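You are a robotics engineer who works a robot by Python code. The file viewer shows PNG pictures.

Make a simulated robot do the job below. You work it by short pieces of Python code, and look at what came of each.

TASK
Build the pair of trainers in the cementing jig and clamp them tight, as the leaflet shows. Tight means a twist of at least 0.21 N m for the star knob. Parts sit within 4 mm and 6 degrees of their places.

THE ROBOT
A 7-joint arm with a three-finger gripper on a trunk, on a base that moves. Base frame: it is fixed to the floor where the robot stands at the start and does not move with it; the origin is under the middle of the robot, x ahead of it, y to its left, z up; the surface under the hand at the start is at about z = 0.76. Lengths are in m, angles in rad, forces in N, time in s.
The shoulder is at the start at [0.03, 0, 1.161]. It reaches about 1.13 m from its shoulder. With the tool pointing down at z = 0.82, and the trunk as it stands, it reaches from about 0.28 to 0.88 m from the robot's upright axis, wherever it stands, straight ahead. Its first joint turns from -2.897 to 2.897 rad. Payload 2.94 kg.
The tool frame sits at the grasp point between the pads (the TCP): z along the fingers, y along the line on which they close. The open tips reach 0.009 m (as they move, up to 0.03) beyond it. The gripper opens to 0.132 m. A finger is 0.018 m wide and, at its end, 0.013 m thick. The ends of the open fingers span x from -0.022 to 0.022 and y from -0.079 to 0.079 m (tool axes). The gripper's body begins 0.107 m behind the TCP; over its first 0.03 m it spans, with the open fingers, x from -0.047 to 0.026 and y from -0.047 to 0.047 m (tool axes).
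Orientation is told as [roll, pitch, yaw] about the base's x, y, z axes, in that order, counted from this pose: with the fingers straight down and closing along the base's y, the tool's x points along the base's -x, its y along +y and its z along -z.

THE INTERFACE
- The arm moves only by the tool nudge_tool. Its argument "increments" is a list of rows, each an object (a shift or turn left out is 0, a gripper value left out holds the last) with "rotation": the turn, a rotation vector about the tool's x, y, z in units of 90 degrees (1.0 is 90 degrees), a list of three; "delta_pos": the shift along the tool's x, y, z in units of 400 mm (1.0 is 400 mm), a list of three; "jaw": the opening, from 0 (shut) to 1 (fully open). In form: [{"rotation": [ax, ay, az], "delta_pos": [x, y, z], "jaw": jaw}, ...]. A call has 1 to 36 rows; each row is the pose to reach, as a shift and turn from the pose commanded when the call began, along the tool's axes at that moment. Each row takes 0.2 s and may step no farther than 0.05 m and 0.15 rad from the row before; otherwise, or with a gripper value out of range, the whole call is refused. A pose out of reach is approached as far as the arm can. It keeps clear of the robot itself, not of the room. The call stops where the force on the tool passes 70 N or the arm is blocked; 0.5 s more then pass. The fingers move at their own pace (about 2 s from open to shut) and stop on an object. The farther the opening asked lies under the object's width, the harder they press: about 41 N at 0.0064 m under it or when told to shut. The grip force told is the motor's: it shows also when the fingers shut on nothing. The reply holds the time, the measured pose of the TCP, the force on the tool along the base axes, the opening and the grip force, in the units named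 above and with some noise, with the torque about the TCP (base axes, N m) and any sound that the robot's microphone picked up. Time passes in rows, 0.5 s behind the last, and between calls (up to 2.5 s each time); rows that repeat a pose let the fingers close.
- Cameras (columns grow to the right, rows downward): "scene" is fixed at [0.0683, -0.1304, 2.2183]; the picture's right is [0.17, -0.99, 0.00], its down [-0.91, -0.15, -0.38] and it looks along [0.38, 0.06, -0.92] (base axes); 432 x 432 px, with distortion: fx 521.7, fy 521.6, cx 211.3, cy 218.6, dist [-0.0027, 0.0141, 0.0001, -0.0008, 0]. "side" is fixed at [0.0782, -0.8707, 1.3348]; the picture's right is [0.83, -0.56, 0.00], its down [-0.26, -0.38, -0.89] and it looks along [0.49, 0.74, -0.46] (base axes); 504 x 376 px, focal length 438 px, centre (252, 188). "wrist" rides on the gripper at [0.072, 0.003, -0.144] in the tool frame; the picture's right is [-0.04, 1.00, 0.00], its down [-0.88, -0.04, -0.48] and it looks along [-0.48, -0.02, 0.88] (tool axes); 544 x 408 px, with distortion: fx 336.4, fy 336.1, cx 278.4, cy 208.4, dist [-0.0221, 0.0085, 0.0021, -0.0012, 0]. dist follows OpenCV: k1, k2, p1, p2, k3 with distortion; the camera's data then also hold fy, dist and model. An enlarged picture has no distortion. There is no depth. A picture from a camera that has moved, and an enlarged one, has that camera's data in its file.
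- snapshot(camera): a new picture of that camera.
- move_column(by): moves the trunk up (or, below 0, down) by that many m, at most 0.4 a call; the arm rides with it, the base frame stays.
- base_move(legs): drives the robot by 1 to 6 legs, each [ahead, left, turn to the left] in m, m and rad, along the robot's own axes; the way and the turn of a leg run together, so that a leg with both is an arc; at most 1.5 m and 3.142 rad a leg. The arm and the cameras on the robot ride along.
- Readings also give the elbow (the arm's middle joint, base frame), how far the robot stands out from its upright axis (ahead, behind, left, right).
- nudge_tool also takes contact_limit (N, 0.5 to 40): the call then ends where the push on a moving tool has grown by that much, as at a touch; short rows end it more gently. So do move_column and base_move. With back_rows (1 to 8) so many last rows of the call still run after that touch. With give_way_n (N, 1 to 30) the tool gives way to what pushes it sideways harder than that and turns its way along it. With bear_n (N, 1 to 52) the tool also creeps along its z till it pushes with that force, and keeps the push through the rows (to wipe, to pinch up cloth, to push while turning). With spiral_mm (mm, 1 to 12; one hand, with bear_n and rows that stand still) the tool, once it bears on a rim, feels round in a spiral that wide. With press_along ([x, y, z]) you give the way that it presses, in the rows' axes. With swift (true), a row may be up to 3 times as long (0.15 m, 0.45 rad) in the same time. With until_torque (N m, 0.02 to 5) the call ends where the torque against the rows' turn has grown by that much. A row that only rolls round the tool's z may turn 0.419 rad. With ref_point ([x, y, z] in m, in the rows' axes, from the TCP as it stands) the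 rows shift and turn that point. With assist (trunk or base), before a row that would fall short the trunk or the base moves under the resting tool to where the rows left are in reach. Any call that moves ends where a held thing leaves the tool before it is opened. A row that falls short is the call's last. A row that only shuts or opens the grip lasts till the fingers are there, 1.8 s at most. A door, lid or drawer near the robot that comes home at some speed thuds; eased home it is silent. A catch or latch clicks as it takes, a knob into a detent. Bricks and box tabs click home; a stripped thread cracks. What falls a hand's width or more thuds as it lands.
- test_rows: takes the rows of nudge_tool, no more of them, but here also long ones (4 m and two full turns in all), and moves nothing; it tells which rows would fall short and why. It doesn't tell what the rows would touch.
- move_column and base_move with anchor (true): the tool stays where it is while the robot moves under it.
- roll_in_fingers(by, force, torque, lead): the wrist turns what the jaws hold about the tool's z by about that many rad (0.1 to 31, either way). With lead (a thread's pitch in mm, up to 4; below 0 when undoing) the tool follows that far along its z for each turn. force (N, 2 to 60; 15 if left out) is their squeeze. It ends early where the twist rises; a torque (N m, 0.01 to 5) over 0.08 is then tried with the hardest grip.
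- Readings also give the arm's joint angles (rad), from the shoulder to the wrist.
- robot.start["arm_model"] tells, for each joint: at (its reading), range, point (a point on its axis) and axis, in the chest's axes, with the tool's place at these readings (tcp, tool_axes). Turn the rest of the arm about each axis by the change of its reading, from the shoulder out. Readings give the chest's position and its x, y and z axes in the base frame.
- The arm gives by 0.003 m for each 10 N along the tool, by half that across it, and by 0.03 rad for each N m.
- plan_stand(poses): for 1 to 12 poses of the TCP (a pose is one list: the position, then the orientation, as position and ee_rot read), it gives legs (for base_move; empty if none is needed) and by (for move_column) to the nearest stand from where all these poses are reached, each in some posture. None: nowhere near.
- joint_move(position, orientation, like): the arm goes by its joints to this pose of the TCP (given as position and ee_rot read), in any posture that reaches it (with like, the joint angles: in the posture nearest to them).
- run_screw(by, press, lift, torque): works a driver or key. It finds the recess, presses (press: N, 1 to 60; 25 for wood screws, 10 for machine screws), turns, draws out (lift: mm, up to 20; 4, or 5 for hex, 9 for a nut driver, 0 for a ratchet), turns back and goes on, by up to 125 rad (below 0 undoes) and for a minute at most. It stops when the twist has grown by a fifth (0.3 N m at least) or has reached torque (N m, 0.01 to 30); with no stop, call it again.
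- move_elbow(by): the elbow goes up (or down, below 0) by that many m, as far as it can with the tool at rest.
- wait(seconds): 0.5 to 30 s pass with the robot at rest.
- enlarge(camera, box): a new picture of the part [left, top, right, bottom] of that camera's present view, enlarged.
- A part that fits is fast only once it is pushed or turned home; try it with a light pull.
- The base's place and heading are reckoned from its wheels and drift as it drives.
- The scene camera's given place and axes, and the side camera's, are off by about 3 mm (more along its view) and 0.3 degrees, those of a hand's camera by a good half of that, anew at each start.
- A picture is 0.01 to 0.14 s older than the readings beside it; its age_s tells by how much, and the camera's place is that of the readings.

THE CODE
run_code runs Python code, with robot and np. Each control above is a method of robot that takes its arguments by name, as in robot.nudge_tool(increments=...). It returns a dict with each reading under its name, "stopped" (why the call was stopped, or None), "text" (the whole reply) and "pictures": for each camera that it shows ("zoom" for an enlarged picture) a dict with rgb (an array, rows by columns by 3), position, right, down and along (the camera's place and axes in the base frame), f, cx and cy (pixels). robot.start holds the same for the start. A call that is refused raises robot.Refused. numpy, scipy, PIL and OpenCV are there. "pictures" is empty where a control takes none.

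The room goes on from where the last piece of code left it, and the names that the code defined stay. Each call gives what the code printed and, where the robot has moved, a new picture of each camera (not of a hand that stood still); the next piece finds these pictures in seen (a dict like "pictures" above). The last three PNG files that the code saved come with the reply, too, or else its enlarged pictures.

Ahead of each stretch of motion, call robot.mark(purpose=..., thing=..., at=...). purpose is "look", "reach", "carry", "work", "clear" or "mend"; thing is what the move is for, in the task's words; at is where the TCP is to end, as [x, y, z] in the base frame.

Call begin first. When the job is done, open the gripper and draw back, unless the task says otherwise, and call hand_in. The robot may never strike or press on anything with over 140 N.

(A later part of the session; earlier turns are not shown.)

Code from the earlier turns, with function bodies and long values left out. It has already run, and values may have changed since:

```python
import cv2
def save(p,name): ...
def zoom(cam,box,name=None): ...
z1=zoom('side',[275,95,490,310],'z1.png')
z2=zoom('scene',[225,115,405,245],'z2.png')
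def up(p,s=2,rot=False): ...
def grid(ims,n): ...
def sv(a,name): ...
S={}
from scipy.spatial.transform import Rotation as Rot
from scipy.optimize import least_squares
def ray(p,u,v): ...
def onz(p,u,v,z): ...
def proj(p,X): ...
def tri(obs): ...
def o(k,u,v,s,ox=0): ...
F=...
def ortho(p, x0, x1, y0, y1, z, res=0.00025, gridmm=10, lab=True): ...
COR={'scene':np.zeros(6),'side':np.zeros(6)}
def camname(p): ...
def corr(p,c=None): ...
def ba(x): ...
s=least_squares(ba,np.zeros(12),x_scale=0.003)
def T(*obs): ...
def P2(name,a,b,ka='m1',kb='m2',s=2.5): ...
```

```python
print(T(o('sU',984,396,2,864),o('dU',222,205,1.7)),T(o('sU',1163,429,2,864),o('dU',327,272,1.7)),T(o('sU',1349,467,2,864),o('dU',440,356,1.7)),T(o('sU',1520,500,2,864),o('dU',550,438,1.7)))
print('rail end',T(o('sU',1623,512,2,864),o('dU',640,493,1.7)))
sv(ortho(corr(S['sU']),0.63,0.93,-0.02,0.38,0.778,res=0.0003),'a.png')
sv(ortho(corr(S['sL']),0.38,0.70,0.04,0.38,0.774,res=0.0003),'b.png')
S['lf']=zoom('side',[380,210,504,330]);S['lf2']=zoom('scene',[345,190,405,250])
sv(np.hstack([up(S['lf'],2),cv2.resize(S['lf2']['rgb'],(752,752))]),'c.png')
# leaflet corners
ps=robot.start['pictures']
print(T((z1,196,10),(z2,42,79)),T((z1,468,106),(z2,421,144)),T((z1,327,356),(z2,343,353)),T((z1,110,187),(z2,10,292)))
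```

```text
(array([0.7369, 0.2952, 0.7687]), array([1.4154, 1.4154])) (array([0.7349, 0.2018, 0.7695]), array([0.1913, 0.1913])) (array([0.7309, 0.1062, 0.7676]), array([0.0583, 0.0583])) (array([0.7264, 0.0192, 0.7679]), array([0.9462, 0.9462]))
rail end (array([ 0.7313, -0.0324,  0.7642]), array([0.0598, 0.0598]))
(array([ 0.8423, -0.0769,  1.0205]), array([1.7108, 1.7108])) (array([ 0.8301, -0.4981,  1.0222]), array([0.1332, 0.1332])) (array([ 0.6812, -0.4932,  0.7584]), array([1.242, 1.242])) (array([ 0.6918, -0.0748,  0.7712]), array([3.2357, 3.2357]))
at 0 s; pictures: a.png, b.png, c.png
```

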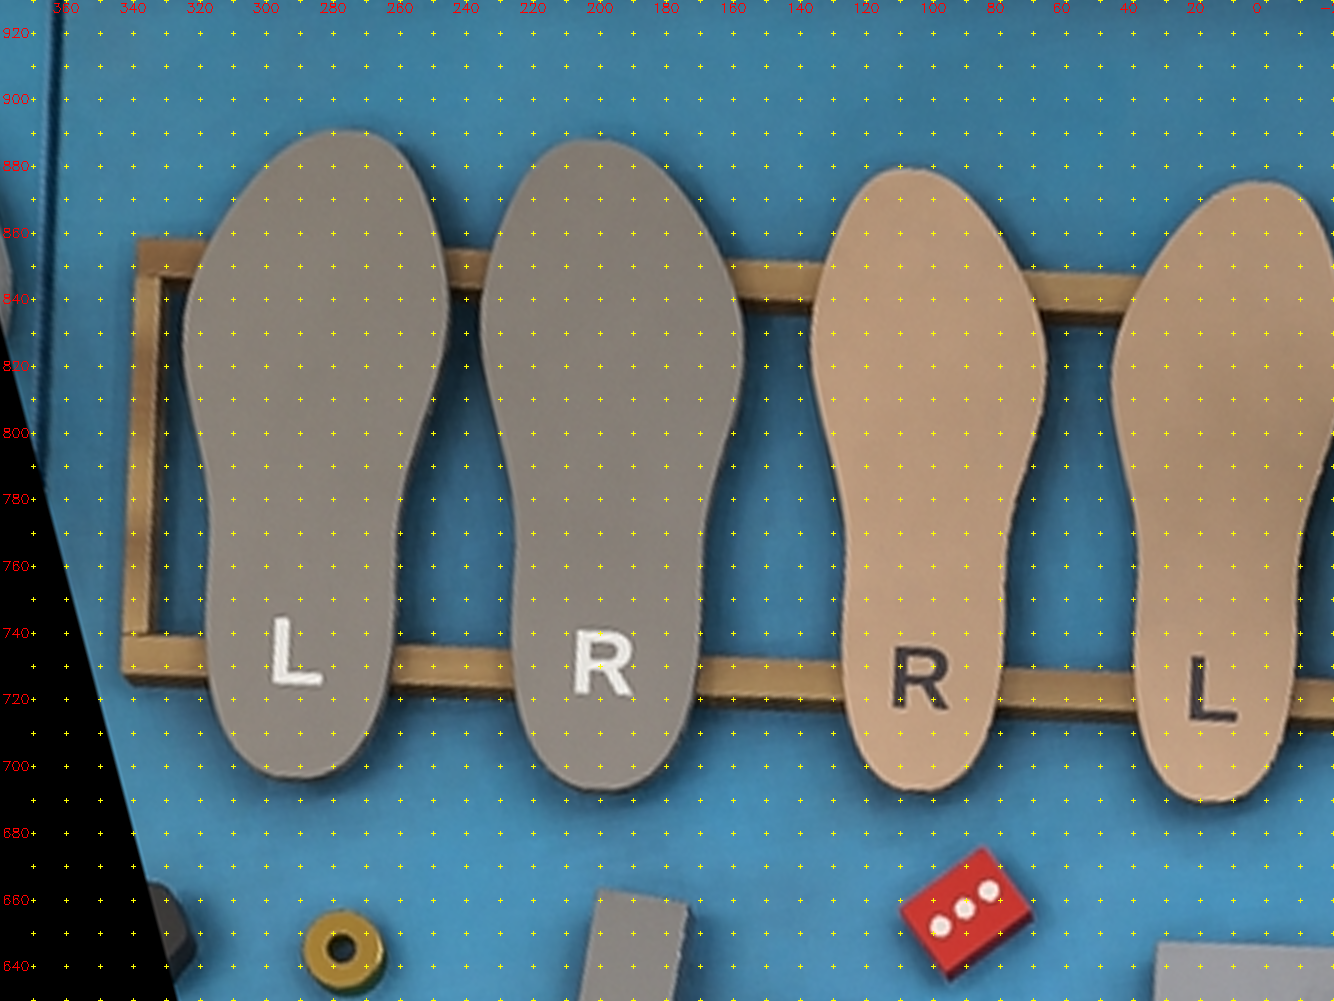

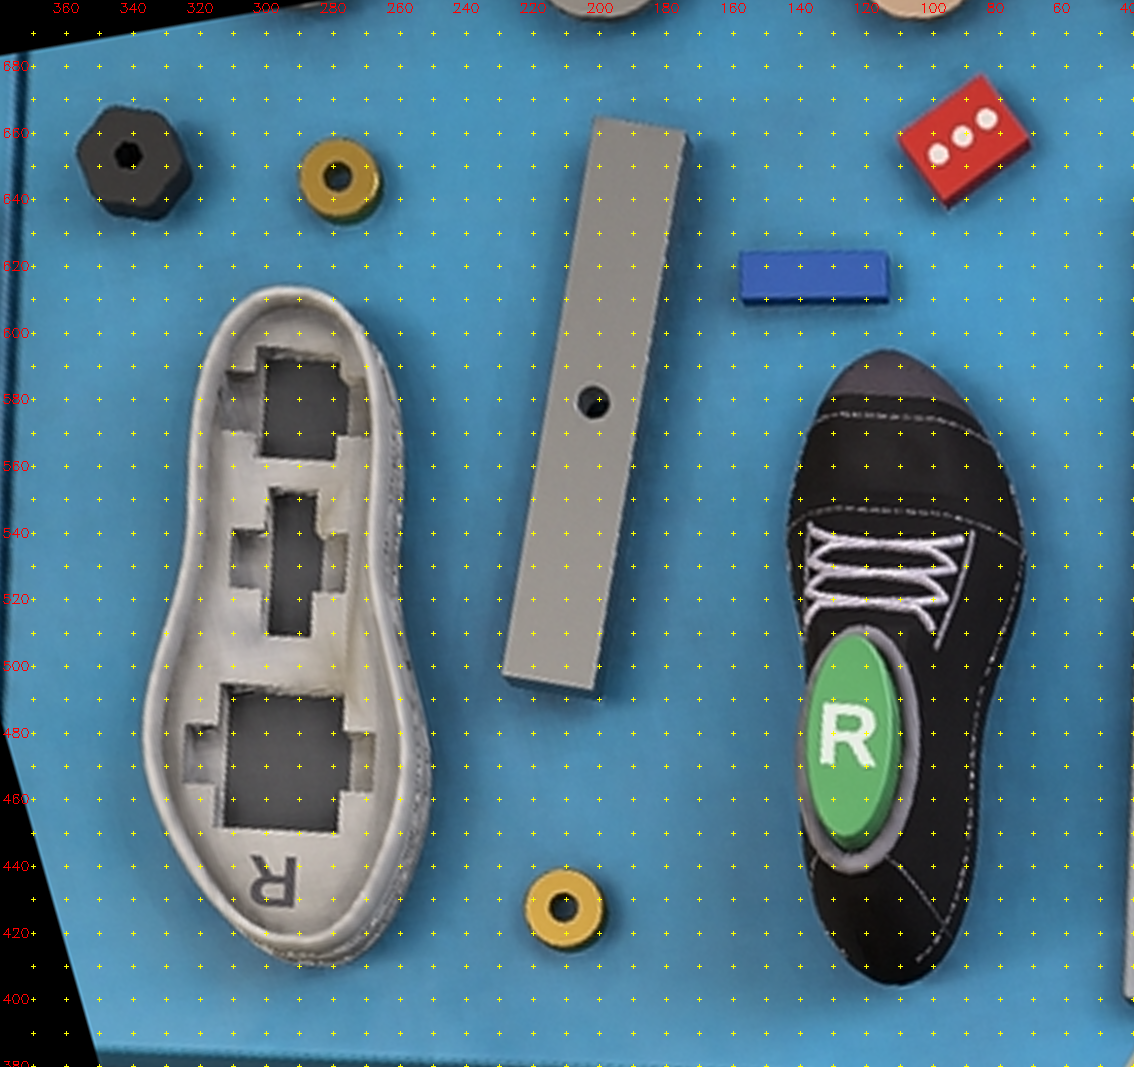

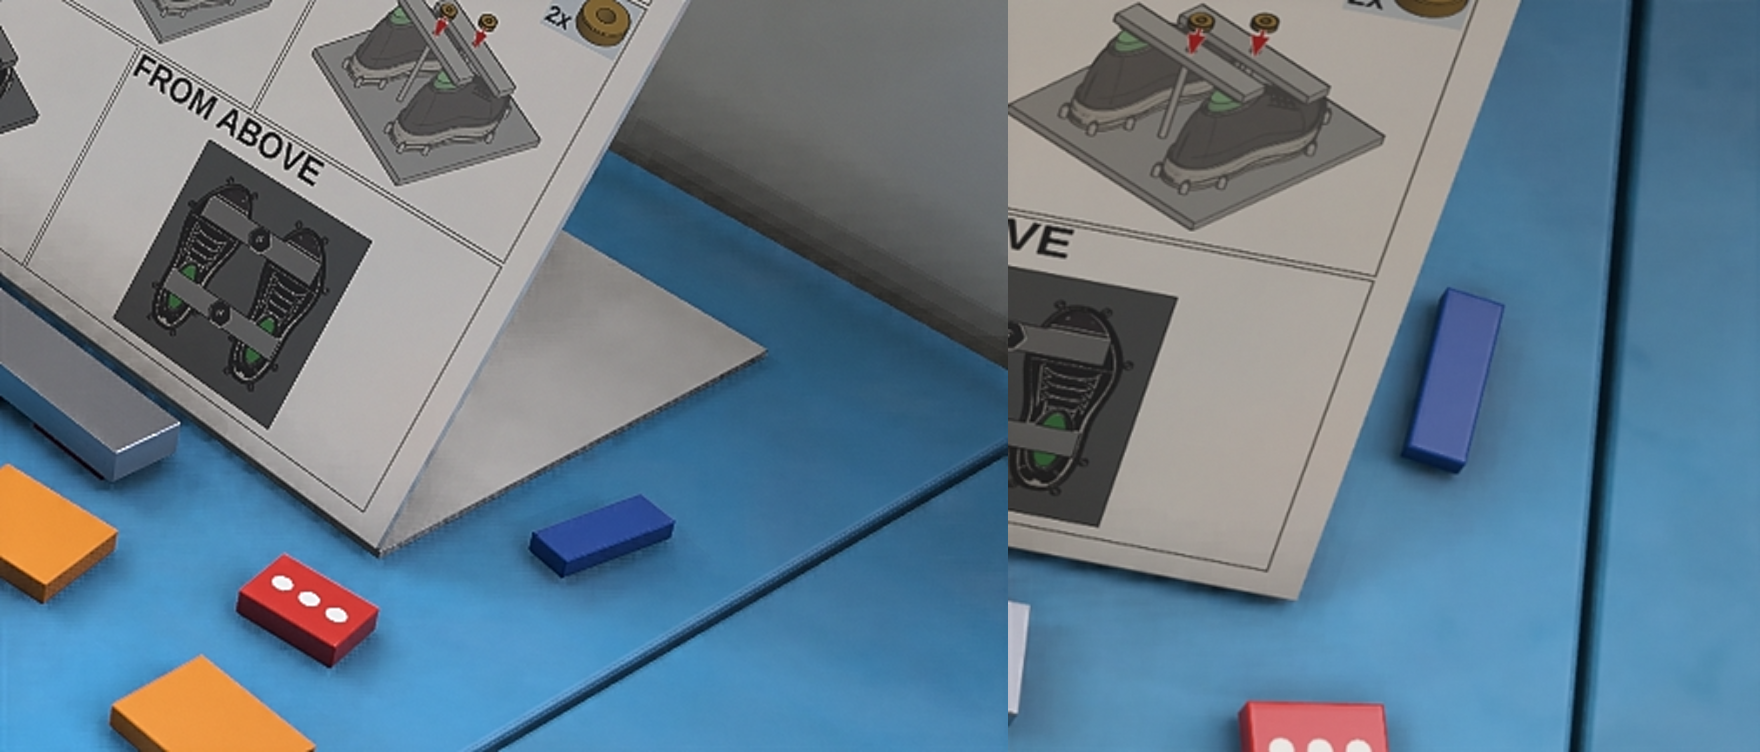

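```python
for i in range(4):
    r=robot.snapshot(camera='wrist');print({k:v for k,v in r.items() if k not in('pictures','text')},r['pictures']['wrist']['position'])
print(r['text'])
print(robot.plan_stand(poses=[[0.775,0.293,0.79,0,0,0],[0.745,-0.535,0.79,0,0,0],[0.42,-0.25,0.8,0,0,0]]))
print(T(o('lf',640,495,2),o('lf2',(1503-1008)*432/752,304*432/752,1)),T(o('lf',530,533,2),o('lf2',(1403-1008)*432/752,452*432/752,1)),T(o('lf',564,558,2),o('lf2',(1464-1008)*432/752,463*432/752,1)))
print(T(o('lf',380,553,2),o('lf2',(1297-1008)*432/752,600*432/752,1)))
```

```text
{'stopped': None, 'taken': ''} [ 0.3554 -0.2153  1.3045]
{'stopped': None, 'taken': ''} [ 0.3554 -0.2153  1.3045]
{'stopped': None, 'taken': ''} [ 0.3554 -0.2153  1.3045]
{'stopped': None, 'taken': ''} [ 0.3554 -0.2153  1.3045]
taken
{'stopped': None, 'text': 'legs: [[0.225, -0.075, 0.0]]\nby: 0.1', 'legs': [[0.225, -0.075, 0.0]], 'by': 0.1, 'pictures': {}}
(array([ 0.7545, -0.5325,  0.7757]), array([2.7648, 2.7648])) (array([ 0.7207, -0.5165,  0.764 ]), array([0.8513, 0.8513])) (array([ 0.7191, -0.5302,  0.7652]), array([0.1883, 0.1883]))
(array([ 0.6798, -0.4943,  0.76  ]), array([0.4762, 0.4762]))
at 0 s; pictures: scene, wrist, side
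```

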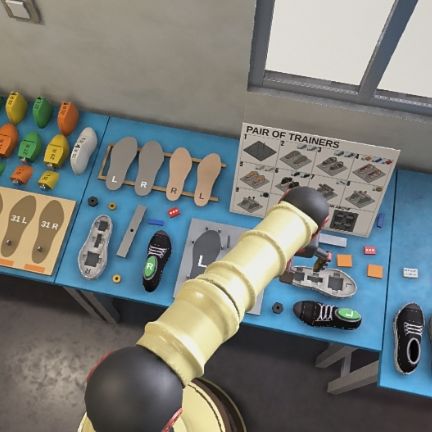

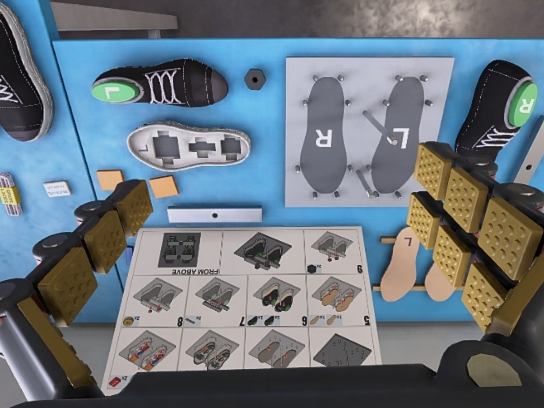

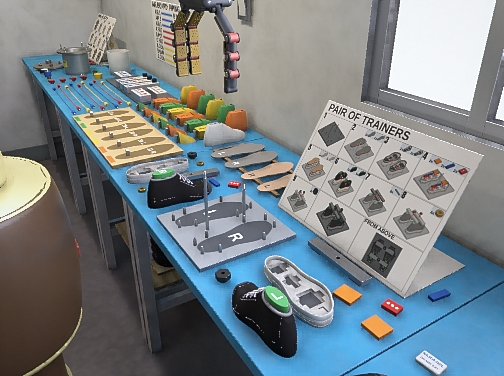

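```python
R0=np.diag([-1.,1,-1])
def Rof(rpy): return Rot.from_euler('xyz',rpy).as_matrix()@R0
ST={'p':np.array(robot.start['position']),'R':Rof(robot.start['ee_rot']),'jaw':1.0,'r':robot.start,'yaw':0.0}
def mkrow(p,R,jaw,p0=None,Rr=None):
    p0=ST['p'] if p0 is None else p0;Rr=ST['R'] if Rr is None else Rr
    d={'delta_pos':[float(a) for a in Rr.T@(np.array(p)-p0)/0.4],'rotation':[float(a) for a in Rot.from_matrix(Rr.T@R).as_rotvec()/(np.pi/2)]}
    if jaw is not None: d['jaw']=float(np.clip(jaw,0,1))
    return d
def test(p,rpy):
    return robot.test_rows(increments=[mkrow(p,Rof(rpy),None)])['text']
for p,rpy in [([0.77,0.293,0.79],[0,0,0]),([0.77,0.293,0.90],[0,0,0]),([0.74,-0.525,0.79],[0,0,0]),([0.74,-0.525,0.86],[0,0,0]),([0.74,-0.525,0.79],[0,0,-1.57]),([0.53,0.29,0.79],[0,0,3.1]),([0.53,0.29,0.79],[0,0,1.57])]:
    print(p,rpy,test(p,rpy))
```

```text
[0.77, 0.293, 0.79] [0, 0, 0] every row is in reach
[0.77, 0.293, 0.9] [0, 0, 0] every row is in reach
[0.74, -0.525, 0.79] [0, 0, 0] would fall short: row 1 (row 1: the arm is stretched; short by 0.025 m and 0.0 rad; no clear posture reaches the last pose from here; it does with the base 0.071 m ahead and -0.071 to the left; it does with the tool turned by [0.0, -0.524, 0.0] rad about the base axes; with assist the robot looks for a place from which the rows are in reach)
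[0.74, -0.525, 0.86] [0, 0, 0] would fall short: row 1 (row 1: the arm is stretched; short by 0.02 m and 0.0 rad; no clear posture reaches the last pose from here; it does with the base 0.1 m ahead and 0.0 to the left; it does with the tool turned by [0.0, -0.524, 0.0] rad about the base axes; with assist the robot looks for a place from which the rows are in reach)
[0.74, -0.525, 0.79] [0, 0, -1.57] would fall short: row 1 (row 1: the arm is stretched; short by 0.025 m and 0.07 rad; no clear posture reaches the last pose from here; it does with the base 0.071 m ahead and -0.071 to the left; it does with the tool turned by [0.0, -0.524, 0.0] rad about the base axes; with assist the robot looks for a place from which the rows are in reach)
[0.53, 0.29, 0.79] [0, 0, 3.1] every row is in reach
[0.53, 0.29, 0.79] [0, 0, 1.57] every row is in reach
at 0 s; pictures: scene, wrist, side
```

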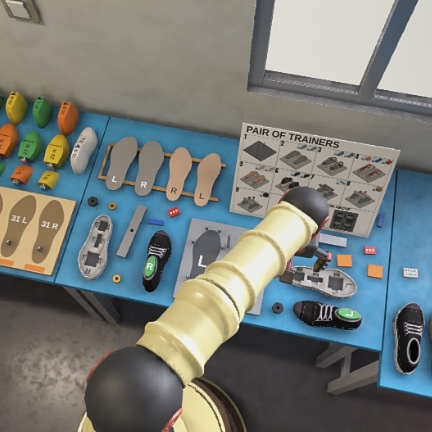

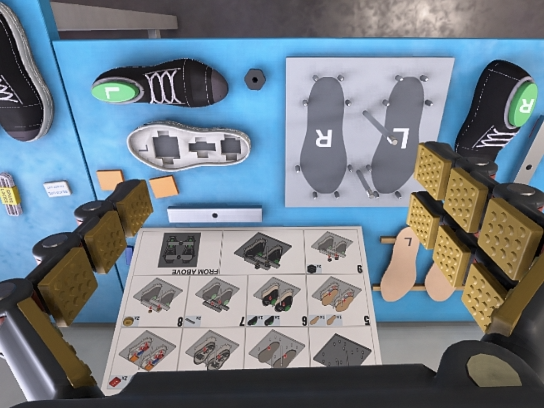

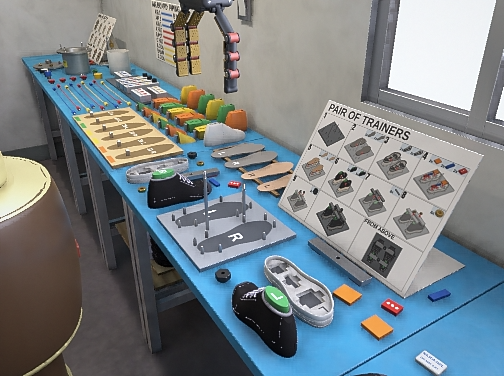

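```python
def upd(r,show=True):
    ST['r']=r;ST['p']=np.array(r['position']);ST['R']=Rof(r['ee_rot']);ST['yaw']=r['ee_rot'][2]
    if show: print('t',r['t'],'stop',r['stopped'],'p',r['position'],'rot',r['ee_rot'],'F',r['contact_force'],'T',r['wrist_torque'],'w',r['grip_width'],'ff',r['finger_force'])
    extra=[l for l in r['text'].split('\n') if not any(l.startswith(k) for k in('t:','position','ee_rot','contact_force','wrist_torque','grip_width','finger_force','joint angles','elbow','trunk','robot x','stands','chest'))]
    if extra and show: print('   ',extra)
    return r
robot.mark(purpose='reach',thing='stand from which the outsoles and all other parts are in reach',at=[0.459,-0.278,1.161])
r=upd(robot.base_move(legs=[[0.03,-0.06,0.0]]));print(r['text'])
```

```text
t 1.6 stop None p [0.4576, -0.2797, 1.1615] rot [0.002, 0.003, 0.0] F [0.4, 0.6, -0.5] T [-0.01, 0.0, 0.0] w 0.132 ff 0.2
t: 1.6
position: [0.4576, -0.2797, 1.1615]
ee_rot: [0.002, 0.003, 0.0]
contact_force: [0.4, 0.6, -0.5]
wrist_torque: [-0.01, 0.0, 0.0]
grip_width: 0.132
finger_force: 0.2
joint angles: [0.506, -0.099, 0.326, 1.843, 0.002, 1.072, -0.506]
elbow: [0.121, -0.096, 1.5918]
trunk travel left (down, up): [-0.225, 0.315]
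robot x, y, heading: [0.03, -0.0635, 0.002]
stands out: [0.49, 0.295, 0.273, 0.307]
chest position: [0.0326, -0.0623, 1.159]
chest axes: [[1.0, -0.0002, -0.0027], [0.0002, 1.0, 0.0003], [0.0027, -0.0003, 1.0]]
at 2 s; pictures: scene, wrist, side
```

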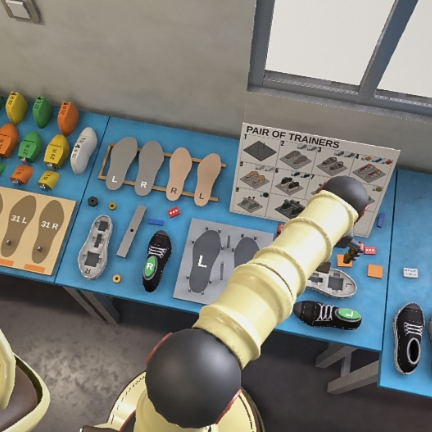

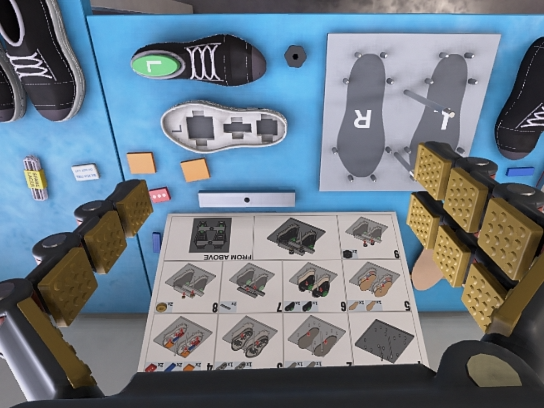

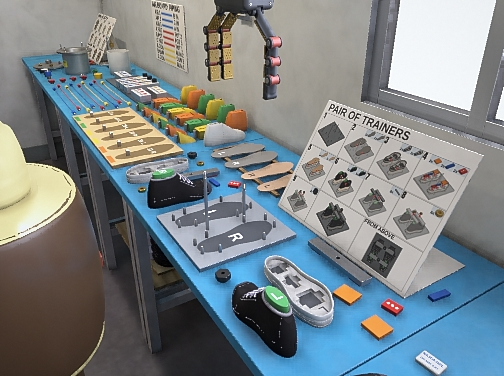

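```python
S['wJ1']=zoom('wrist',[295,28,515,193]);S['wR1']=zoom('wrist',[110,35,330,200]);S['wB1']=zoom('wrist',[110,140,290,275]);S['sJ1']=zoom('scene',[168,212,268,312])
S['g1']=zoom('side',[160,0,310,112]);S['w1full']=seen['wrist']
def show(k,s=2.5,name='a.png'): sv(up(S[k],s),name)
show('wJ1');show('sJ1',2.5,'b.png');show('g1',2.5,'c.png')
print(S['wJ1']['position'],S['wJ1']['right'],S['wJ1']['along'])
```

```text
[ 0.3846 -0.2757  1.3039] [0.0431 0.9991 0.0015] [ 0.4753 -0.0192 -0.8797]
at 2 s; pictures: a.png, b.png, c.png
```

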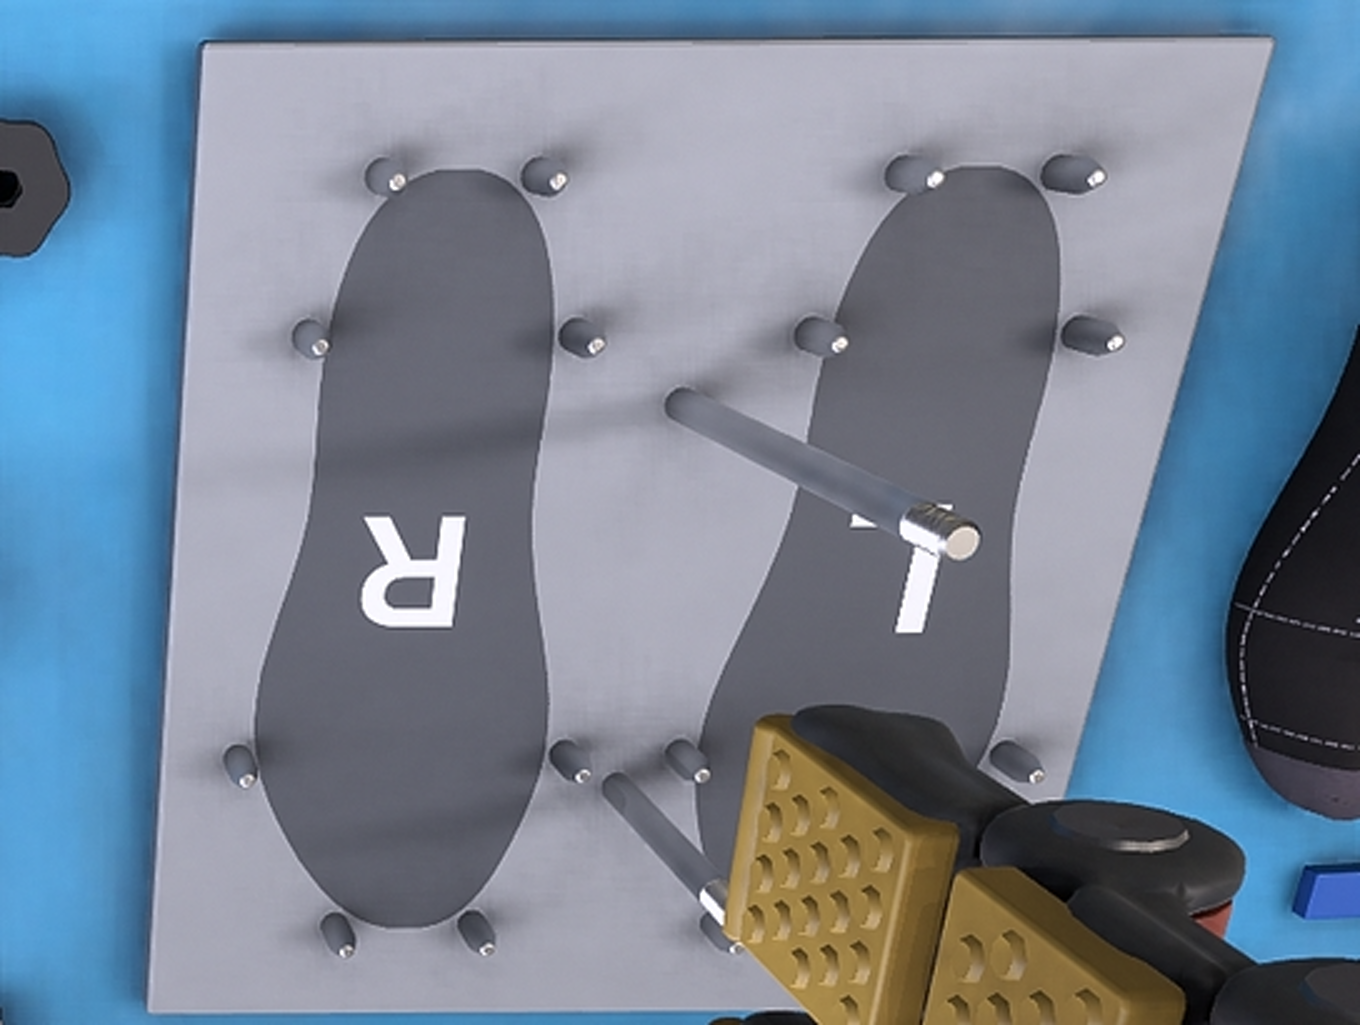

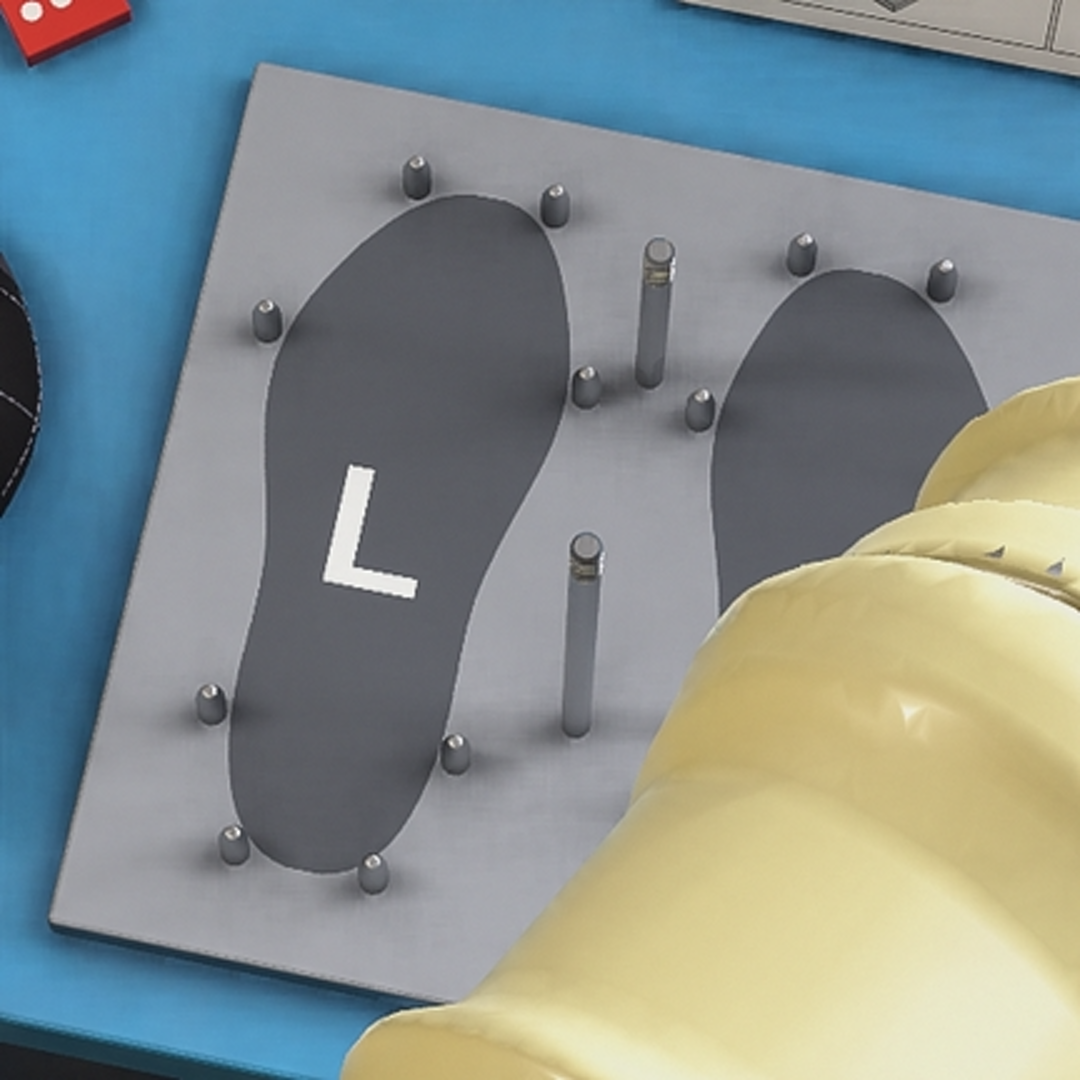

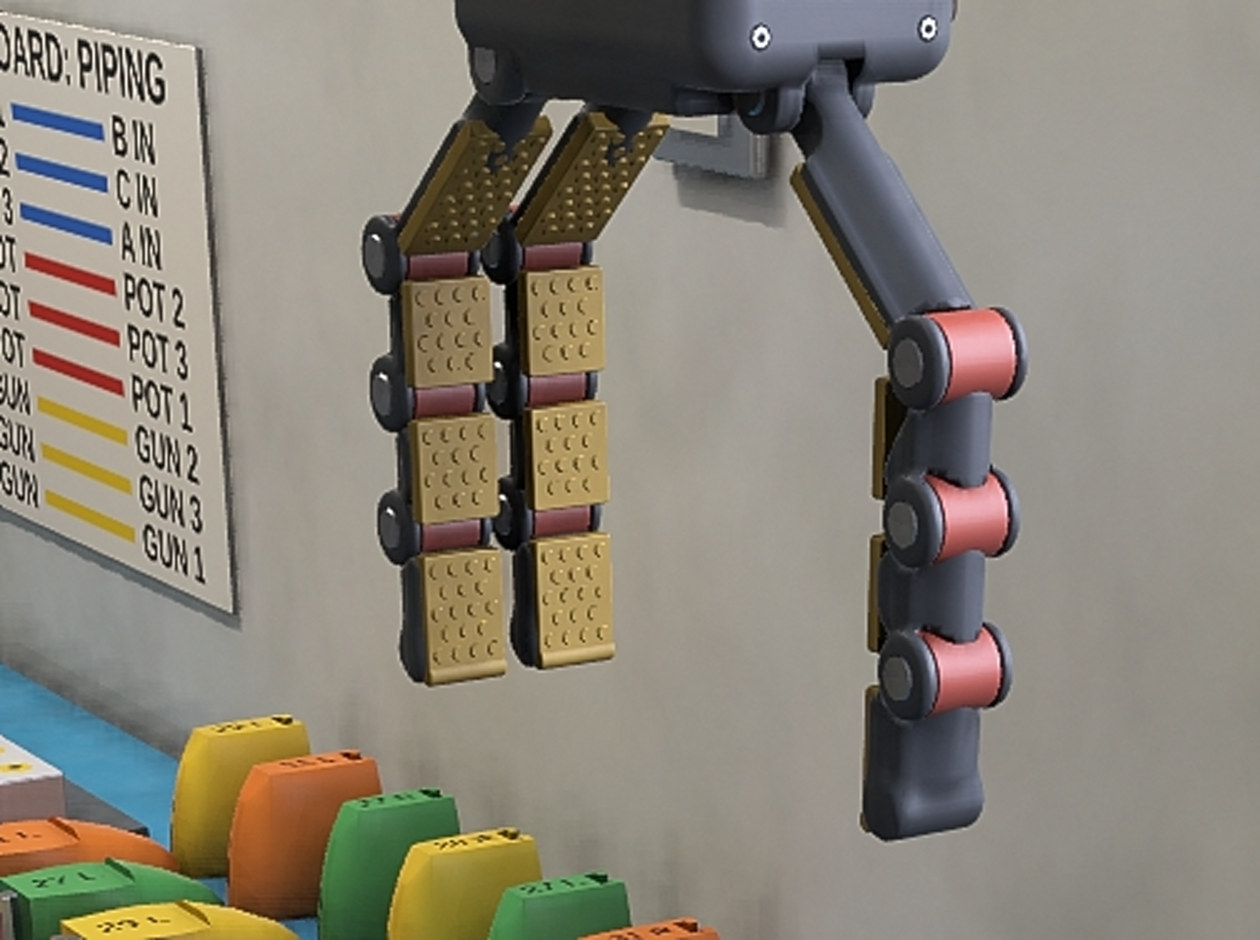

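```python
W1={'postH':(961,541),'cNR':(203,44),'cNL':(1274,39),'cFR':(148,1012),'R1':(397,181),'R2':(558,180),'R3':(320,346),'R4':(596,345),'R5':(247,780),'R6':(584,776),'R7':(346,950),'R8':(488,948),'L1':(935,179),'L2':(1096,177),'L3':(840,343),'L4':(1116,342),'L5':(702,774),'L6':(1036,775)}
for k,(u,v) in W1.items():
    X,_=T(*F[k]);Y=onz(S['wJ1'],u/2.5,v/2.5,X[2]);print(k,(Y-X)[:2]*1000,end='; ')
SJ={'postH':(586,546),'postT':(659,250),'cNL':(49,920),'cFL':(258,63),'L1':(373,861),'L2':(233,832),'L3':(456,741),'L4':(210,691),'L5':(588,373),'L6':(266,306),'L7':(557,191),'L8':(418,162),'R6':(703,396),'R7':(946,266),'R8':(805,240)}
for k,(u,v) in SJ.items(): F[k].append(o('sJ1',u,v,2.5))
from scipy import ndimage as ndi
def contour_sub(gray,seed,thr,bright=False):
    g=cv2.GaussianBlur(gray.astype(np.float32),(0,0),0.8)
    g4=cv2.resize(g,None,fx=4,fy=4,interpolation=cv2.INTER_CUBIC)
    m=(g4>thr) if bright else (g4<thr)
    m=ndi.binary_opening(m,iterations=3)
    lab,n=ndi.label(m);mm=ndi.binary_fill_holes(lab==lab[int(seed[1]*4),int(seed[0]*4)])
    c=max(cv2.findContours(mm.astype(np.uint8),cv2.RETR_EXTERNAL,cv2.CHAIN_APPROX_NONE)[0],key=len)[:,0,:]
    return (c+0.5)/4
p=S['wJ'];g=p['rgb'].mean(2)
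print(g[120,160],g[120,90],g[330,150],g[330,80])
```

```text
postH [0.1925 1.1661]; cNR [0.2958 0.7338]; cNL [0.8696 1.4942]; cFR [0.6989 1.2738]; R1 [0.6311 1.1556]; R2 [0.5053 0.987 ]; R3 [0.3848 0.9908]; R4 [0.5746 1.2302]; R5 [0.3176 1.3215]; R6 [0.6829 1.6622]; R7 [0.2588 1.1414]; R8 [0.5625 1.3812]; L1 [0.8368 1.1857]; L2 [0.5614 0.9143]; L3 [0.3927 1.3114]; L4 [0.4794 0.9897]; L5 [0.4713 1.1414]; L6 [0.017  0.9081]; 103.0 172.0 90.66666666666667 168.0
at 2 s; pictures: none, as the robot has not moved
```

```python
from scipy.ndimage import map_coordinates
from scipy.spatial import cKDTree
def resample(c,n):
    c2=np.vstack([c,c[:1]]);s=np.r_[0,np.cumsum(np.linalg.norm(np.diff(c2,axis=0),axis=1))]
    t=np.linspace(0,s[-1],n,endpoint=False);return np.stack([np.interp(t,s,c2[:,i]) for i in range(2)],1)
def normals(c):
    t=np.roll(c,-1,0)-np.roll(c,1,0);t/=np.linalg.norm(t,axis=1,keepdims=True)
    n=np.stack([t[:,1],-t[:,0]],1)
    if np.sum((c-c.mean(0))*n)<0:n=-n
    return n
def fourier(c,w,K=14):
    t=np.arange(len(c))*2*np.pi/len(c);A=np.hstack([np.ones((len(c),1))]+[np.stack([np.cos(k*t),np.sin(k*t)],1) for k in range(1,K+1)])
    ww=w.copy()
    for i in range(8):
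        co=np.linalg.lstsq(A*ww[:,None],c*ww[:,None],rcond=None)[0];f=A@co;e=np.linalg.norm(f-c,axis=1);ww=w/(1+(e/0.0002)**2)**.5+1e-3
    return f
def sample(p,X,img):
    uv=proj(p,X)-0.5
    ok=(uv[...,0]>1)&(uv[...,0]<img.shape[1]-2)&(uv[...,1]>1)&(uv[...,1]<img.shape[0]-2)
    return map_coordinates(img,[uv[...,1],uv[...,0]],order=1,mode='nearest'),ok
def edges(p,c,n,z,img,sign,rng):
    d=np.linspace(-rng,rng,61)
    X=c[:,None,:]+n[:,None,:]*d[None,:,None];X=np.concatenate([X,np.broadcast_to(np.reshape(z,(-1,1,1)),X.shape[:2]+(1,))],-1)
    v,ok=sample(p,X,img);gr=np.gradient(ndi.gaussian_filter1d(v,1.5,axis=1),axis=1)
    gr=np.abs(gr) if sign==0 else gr*sign
    i=np.clip(gr.argmax(1),1,59);a,b,cc=[gr[np.arange(len(c)),i+k] for k in(-1,0,1)]
    sub=np.clip(0.5*(a-cc)/np.where(np.abs(a-2*b+cc)>1e-9,a-2*b+cc,1),-1,1)
    return d[i]+sub*(d[1]-d[0]),b*ok.all(1)
JP={k:T(*F[k])[0] for k in F}
Lp=np.array([JP['L%d'%i] for i in range(1,9)]);Rp=np.array([JP['R%d'%i] for i in (2,1,4,3,6,5,8,7)])
dv=(Lp-Rp).sum(0);JY=np.arctan2(dv[1],dv[0])-np.pi/2;JC=(Lp+Rp).mean(0)/2
def rot2(a): return np.array([[np.cos(a),-np.sin(a)],[np.sin(a),np.cos(a)]])
def tojig(X): return (np.asarray(X)[...,:2]-JC[:2])@rot2(JY)
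print(JY,JC);print(tojig(Lp)*1000,tojig(Rp)*1000,tojig(JP['postH']),tojig(JP['postT']),[tojig(JP[k]) for k in('cNR','cNL','cFR','cFL')])
ini=np.array([(400,205),(455,215),(492,270),(502,360),(494,480),(494,580),(512,680),(517,760),(492,850),(440,912),(385,925),(325,905),(262,825),(232,730),(245,640),(272,530),(278,400),(295,290),(340,222)])/2.5
c=resample(onz(p,ini[:,0],ini[:,1],0.767)[:,:2],240)
for rng in(0.003,0.0015,0.001):
    n=normals(c);d,w=edges(p,c,n,0.767,g.astype(float),1,rng);c=resample(fourier(c+n*d[:,None],(w>0.4*np.median(w))*1.0),240)
OUT_J=tojig(c)
print(OUT_J.min(0),OUT_J.max(0))
x0=OUT_J[:,0].min()
for x in np.arange(0.01,0.195,0.006):
    ys=[]
    for i in range(240):
        a,b=OUT_J[i],OUT_J[(i+1)%240]
        if (a[0]-x0-x)*(b[0]-x0-x)<0: ys.append(a[1]+(b[1]-a[1])*(x0+x-a[0])/(b[0]-a[0]))
    if ys:print('%.0f %.1f %.1f w %.1f'%(x*1000,min(ys)*1000,max(ys)*1000,(max(ys)-min(ys))*1000))
```

```text
-0.03853305166425569 [ 0.5191 -0.0858  0.7875]
[[-93.2271  43.3807]
 [-93.1989  80.7672]
 [-57.2622  28.9265]
 [-57.2284  95.3456]
 [ 49.8447  15.6285]
 [ 51.1537 104.5684]
 [ 99.7263  34.4823]
 [100.192   73.1921]] [[ -93.1663  -43.3142]
 [ -93.3159  -80.853 ]
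 [ -57.2381  -29.1442]
 [ -57.2591  -95.0474]
 [  49.9793  -15.9444]
 [  51.0351 -104.4628]
 [  99.615   -34.3713]
 [ 100.3501  -73.1541]] [-0.0406  0.0001] [0.0595 0.0001] [array([-0.1209, -0.1241]), array([-0.1212,  0.1245]), array([ 0.1281, -0.1242]), array([0.1278, 0.125 ])]
[-0.0946 -0.1   ] [ 0.1027 -0.02  ]
10 -80.9 -42.3 w 38.6
16 -84.2 -38.8 w 45.4
22 -86.4 -36.6 w 49.8
28 -88.0 -35.1 w 52.9
34 -89.1 -34.0 w 55.1
40 -89.9 -33.3 w 56.6
46 -90.2 -32.9 w 57.3
52 -90.2 -32.8 w 57.5
58 -90.0 -32.9 w 57.2
64 -89.9 -33.0 w 56.9
70 -89.8 -33.0 w 56.8
76 -90.1 -32.8 w 57.3
82 -90.6 -32.3 w 58.3
88 -91.4 -31.6 w 59.8
94 -92.6 -30.5 w 62.1
100 -94.0 -29.1 w 64.9
106 -95.6 -27.5 w 68.2
112 -97.1 -25.7 w 71.5
118 -98.4 -23.9 w 74.5
124 -99.3 -22.5 w 76.9
130 -99.9 -21.3 w 78.6
136 -100.0 -20.5 w 79.5
142 -99.4 -20.1 w 79.4
148 -98.2 -20.2 w 78.1
154 -96.3 -20.9 w 75.4
160 -93.8 -22.2 w 71.6
166 -90.7 -23.9 w 66.7
172 -87.1 -26.0 w 61.2
178 -83.1 -28.3 w 54.8
184 -78.3 -31.3 w 47.0
190 -71.9 -35.7 w 36.1
at 2 s; pictures: none, as the robot has not moved
```

```python
ODO=np.array([0.0005,0.0012,0.0])
COR['scene'][:3]+=ODO;COR['side'][:3]+=ODO;JC=JC+ODO
YO=0.0614
TR=OUT_J+[0,YO];TL=(TR*[1,-1])[::-1]
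TEM={'L':TL,'R':TR}
def jig(x,y): return JC[:2]+rot2(JY)@np.array([x,y])
def place(c,pose): return c@rot2(pose[2]).T+np.array(pose[:2])
def chan(p,kind):
    a=p['rgb'].astype(float)
    if kind=='blue': return 100*(a[...,2]-a[...,0])/(a.sum(2)/3+20)
    if kind=='gray': return a.mean(2)
    if kind=='log': return 50*np.log(a.mean(2)+15)
    if kind=='green': return 100*(a[...,1]-(a[...,0]+a[...,2])/2)/(a.sum(2)/3+20)
def fit(views,tem,pose,zt,zb=None,kind='blue',sign=1,rngs=(0.005,0.003,0.0015,0.001),fitz=False,fitoff=False,mask=None,verbose=True):
    pose=np.array(pose,float);n0=normals(tem);dz=0;off=0
    imgs=[chan(p,kind) for p in views]
    for rng in rngs:
        A=[];b=[];W=[]
        for p,img in zip(views,imgs):
            c=place(tem+n0*off,pose);n=n0@rot2(pose[2]).T
            v=p['position'][:2]-c;face=(v*n).sum(1)
            z=np.where(face>0,zt if zb is None else zb,zt)+dz
            d,w=edges(p,c,n,z,img,sign,rng)
            if mask is not None: w=w*mask
            r=c-pose[:2];J=[n[:,0],n[:,1],-n[:,0]*r[:,1]+n[:,1]*r[:,0]]
            if fitz: J.append(-face/(p['position'][2]-z))
            if fitoff: J.append(np.ones(len(c)))
            A.append(np.stack(J,1));b.append(d);W.append(np.clip(w/(np.percentile(w,70)+1e-9),0,1)**2)
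        A=np.vstack(A);b=np.concatenate(b);W=np.concatenate(W);ww=W.copy()
        for i in range(15):
            x=np.linalg.lstsq(A*ww[:,None],b*ww,rcond=None)[0];e=A@x-b;ww=W/(1+(e/(rng/6))**2)
        pose+=x[:3];k=3
        if fitz: dz+=x[k];k+=1
        if fitoff: off+=x[k]
    good=ww>0.3
    if verbose: print('fit',pose,'dz %.4f off %.4f rms %.2fmm n=%d'%(dz,off,1000*np.sqrt(np.mean(e[good]**2)),good.sum()))
    return pose,dz,off
def draw(p,curves,s=2,rot=False):
    im=up(p,s).copy()
    for X,col in curves:
        uv=proj(p,X)*s-0.5
        for q in uv: cv2.circle(im,(int(round(q[0]*4)),int(round(q[1]*4))),5,col,-1,cv2.LINE_AA,2)
    return im[::-1,::-1] if rot else im
def z3(c,z): return np.hstack([c,np.full((len(c),1),z)])
pU=corr(S['sU'])
oL,_,_=fit([pU],TL,[0.796,0.290,-0.04],0.770,0.766,fitoff=True)
oR,_,_=fit([pU],TR,[0.792,0.199,0.0],0.770,0.766,fitoff=True)
sv(draw(pU,[(z3(place(TL,oL),0.77),(255,0,0)),(z3(place(TR,oR),0.77),(255,0,0))],2.5),'a.png')
```

```text
fit [ 0.7945  0.2919 -0.04  ] dz 0.0000 off 0.0000 rms 0.13mm n=112
fit [ 0.791   0.1998 -0.0388] dz 0.0000 off 0.0000 rms 0.12mm n=96
at 2 s; pictures: a.png
```

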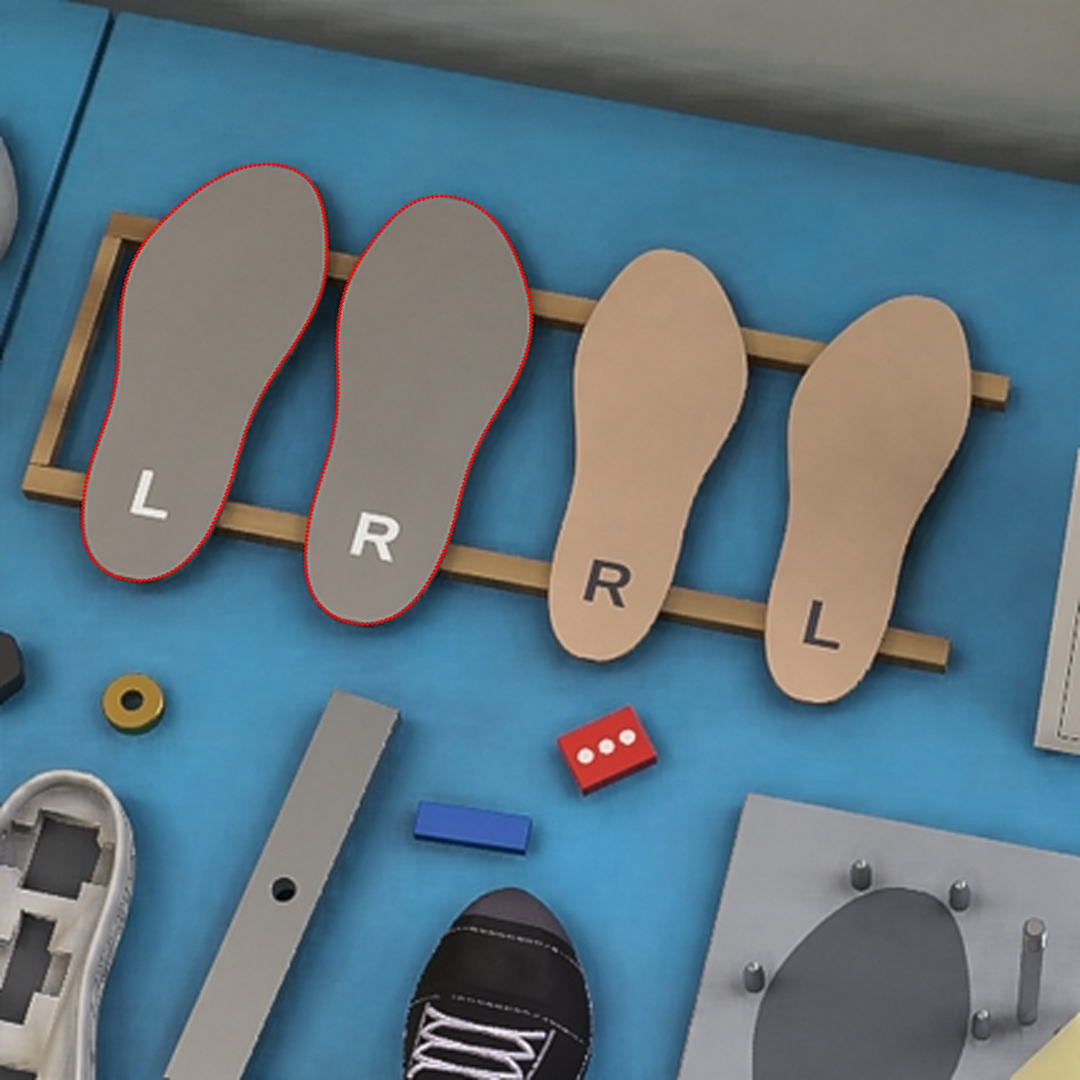

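```python
def path(wps,start=None,vmax=0.044,wmax=0.135,rad=0.05,acc=0.014):
    # wps: list of (x,y,z,yaw); rounded corners, eased speed
    P=np.array([list(ST['p'])+[ST['yaw']] if start is None else start]+[list(w) for w in wps],float)
    k=vmax/wmax;P[:,3]*=k
    pts=[P[0]]
    for i in range(1,len(P)-1):
        a,b,c=P[i-1],P[i],P[i+1];la=np.linalg.norm((b-a)[:3])+1e-9;lc=np.linalg.norm((c-b)[:3])+1e-9
        ri=rad[i-1] if hasattr(rad,'__len__') else rad
        u=b+(a-b)*min(0.5,ri/la);v=b+(c-b)*min(0.5,ri/lc)
        for t in np.linspace(0,1,16): pts.append((1-t)**2*u+2*t*(1-t)*b+t*t*v)
    pts.append(P[-1]);pts=np.array(pts)
    dd=np.diff(pts,axis=0);s=np.r_[0,np.cumsum(np.maximum(np.linalg.norm(dd[:,:3],axis=1),np.abs(dd[:,3])))+1e-9*np.arange(1,len(pts))];L=s[-1]
    n=1
    while True:
        st=np.array([min(vmax,acc*(i+1),acc*0.7*(n-i)) for i in range(n)])
        if st.sum()>=L:break
        n+=1
    t=np.cumsum(st)*L/st.sum()
    Q=np.stack([np.interp(t,s,pts[:,i]) for i in range(4)],1);Q[:,3]/=k
    return Q
MOUNT=[]
def logmount(r):
    if 'wrist' in r.get('pictures',{}):
        p=r['pictures']['wrist'];R=Rof(r['ee_rot'])
        MOUNT.append((R.T@(p['position']-np.array(r['position'])),R.T@np.stack([p['right'],p['down'],p['along']],1)))
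logmount(robot.start)
CMD={'p':None,'R':None}
def send(Q,jaws=None,show=True,tilt=(0,0),**kw):
    p0=CMD['p'] if CMD['p'] is not None else ST['p'];Rr=CMD['R'] if CMD['R'] is not None else ST['R']
    rows=[]
    for i,q in enumerate(Q):
        j=None if jaws is None else (jaws[i] if hasattr(jaws,'__len__') else jaws)
        rows.append(mkrow(q[:3],Rof([tilt[0],tilt[1],q[3]]),None if j is None else j/0.132,p0,Rr))
    r=robot.nudge_tool(increments=rows,**kw);upd(r,show);logmount(r)
    if r['stopped'] or kw.get('bear_n') or kw.get('give_way_n'): CMD['p']=None;CMD['R']=None;CMD['yaw']=Q[-1][3]
    else: CMD['p']=np.array(Q[-1][:3]);CMD['R']=Rof([tilt[0],tilt[1],Q[-1][3]]);CMD['yaw']=Q[-1][3]
    return r
def cur():
    if CMD['p'] is not None: return list(CMD['p'])+[CMD['yaw']]
    y=ST['yaw'];y+=2*np.pi*round((CMD.get('yaw',y)-y)/2/np.pi)
    return list(ST['p'])+[y]
def go(wps,jaw=None,show=True,jawfrom=0,rad=0.05,vmax=0.044,acc=0.014,**kw):
    Q=path(wps,cur(),rad=rad,vmax=vmax,acc=acc)
    J=[None if (jaw is None or i<jawfrom) else jaw for i in range(len(Q))]
    for i in range(0,len(Q),36):
        r=send(Q[i:i+36],J[i:i+36],show=show,**kw)
        if r['stopped']: break
    return r
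GX=-0.0285
g=place(np.array([[GX,0]]),oR)[0];print(g)
robot.mark(purpose='reach',thing='right outsole',at=[g[0],g[1],0.79])
r=go([(0.70,0.15,0.95,-0.01),(g[0],g[1],0.835,-0.01)],jaw=0.074,rad=0.1)
print(r['text'])
```

```text
[0.7626 0.2009]
t 6.5 stop None p [0.7621, 0.1995, 0.8362] rot [0.002, -0.004, -0.012] F [0.3, -0.6, 0.8] T [0.01, 0.01, 0.01] w 0.0734 ff 0.0
    ["joints allow a turn about the tool's z of: [2.618, -3.316]"]
t: 6.5
position: [0.7621, 0.1995, 0.8362]
ee_rot: [0.002, -0.004, -0.012]
contact_force: [0.3, -0.6, 0.8]
wrist_torque: [0.01, 0.01, 0.01]
grip_width: 0.0734
finger_force: 0.0
joint angles: [-0.354, 0.881, 0.335, 1.047, 0.002, 0.867, 0.367]
elbow: [0.4323, 0.078, 1.3443]
joints allow a turn about the tool's z of: [2.618, -3.316]
trunk travel left (down, up): [-0.225, 0.315]
robot x, y, heading: [0.03, -0.0633, 0.002]
stands out: [0.794, 0.295, 0.319, 0.27]
chest position: [0.0368, -0.0564, 1.1599]
chest axes: [[1.0, -0.0001, -0.0062], [0.0001, 1.0, -0.003], [0.0062, 0.003, 1.0]]
at 7 s; pictures: scene, wrist, side
```

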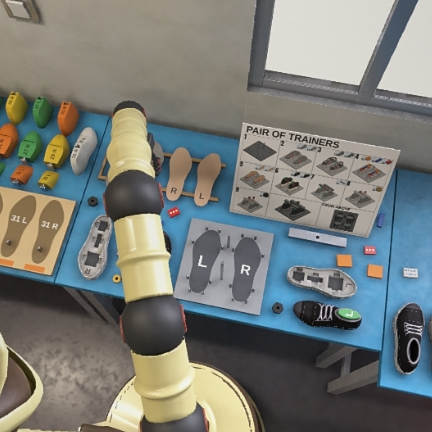

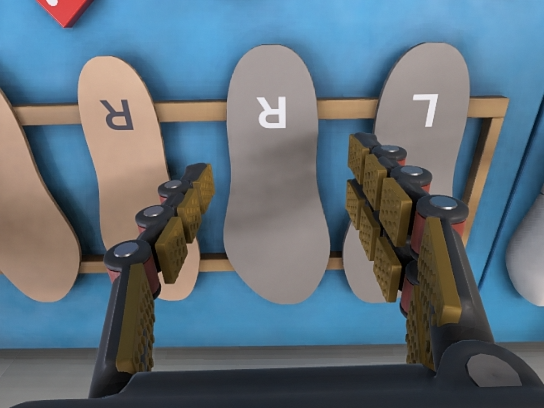

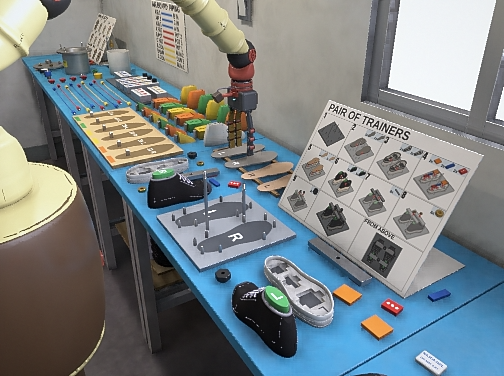

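```python
def wz(box=(130,20,430,245)): return zoom('wrist',list(box))
def pz(X,size,cam='wrist'):
    p=robot.snapshot(camera=cam)['pictures'][cam];u,v=proj(corr(p),X);H,W=p['rgb'].shape[:2]
    w=size;h=size*H/W;u=np.clip(u,w/2,W-w/2);v=np.clip(v,h/2,H-h/2)
    return corr(zoom(cam,[int(u-w/2),int(v-h/2),int(u+w/2),int(v+h/2)]))
S['h1']=wz((80,20,480,320));S['h1f']=wz((170,105,410,285));S['h1s']=zoom('side',[198,110,282,173])
S['sR2']=zoom('scene',[265,215,395,345]);S['sJ2']=zoom('scene',[170,212,280,322])
fit([S['h1']],TR,oR,0.770,0.766,fitz=True)
fit([S['h1'],pU],TR,oR,0.770,0.766,fitz=True,fitoff=True)
show('h1f',2.5,'a.png');show('h1s',2.5,'b.png')
for m in MOUNT: print(m[0],m[1].T.ravel())
print(S['h1']['position'],seen['wrist']['position'])
```

```text
fit [ 0.7919  0.1974 -0.0386] dz 0.0011 off 0.0000 rms 0.11mm n=155
fit [ 0.788   0.1977 -0.0412] dz 0.0062 off -0.0009 rms 0.12mm n=178
[ 0.0737  0.0029 -0.1428] [-0.0427  0.9991  0.0007 -0.878  -0.0371 -0.4774 -0.4769 -0.021   0.8788]
[0.6894 0.2056 0.9794] [0.6894 0.2056 0.9794]
at 7 s; pictures: a.png, b.png
```

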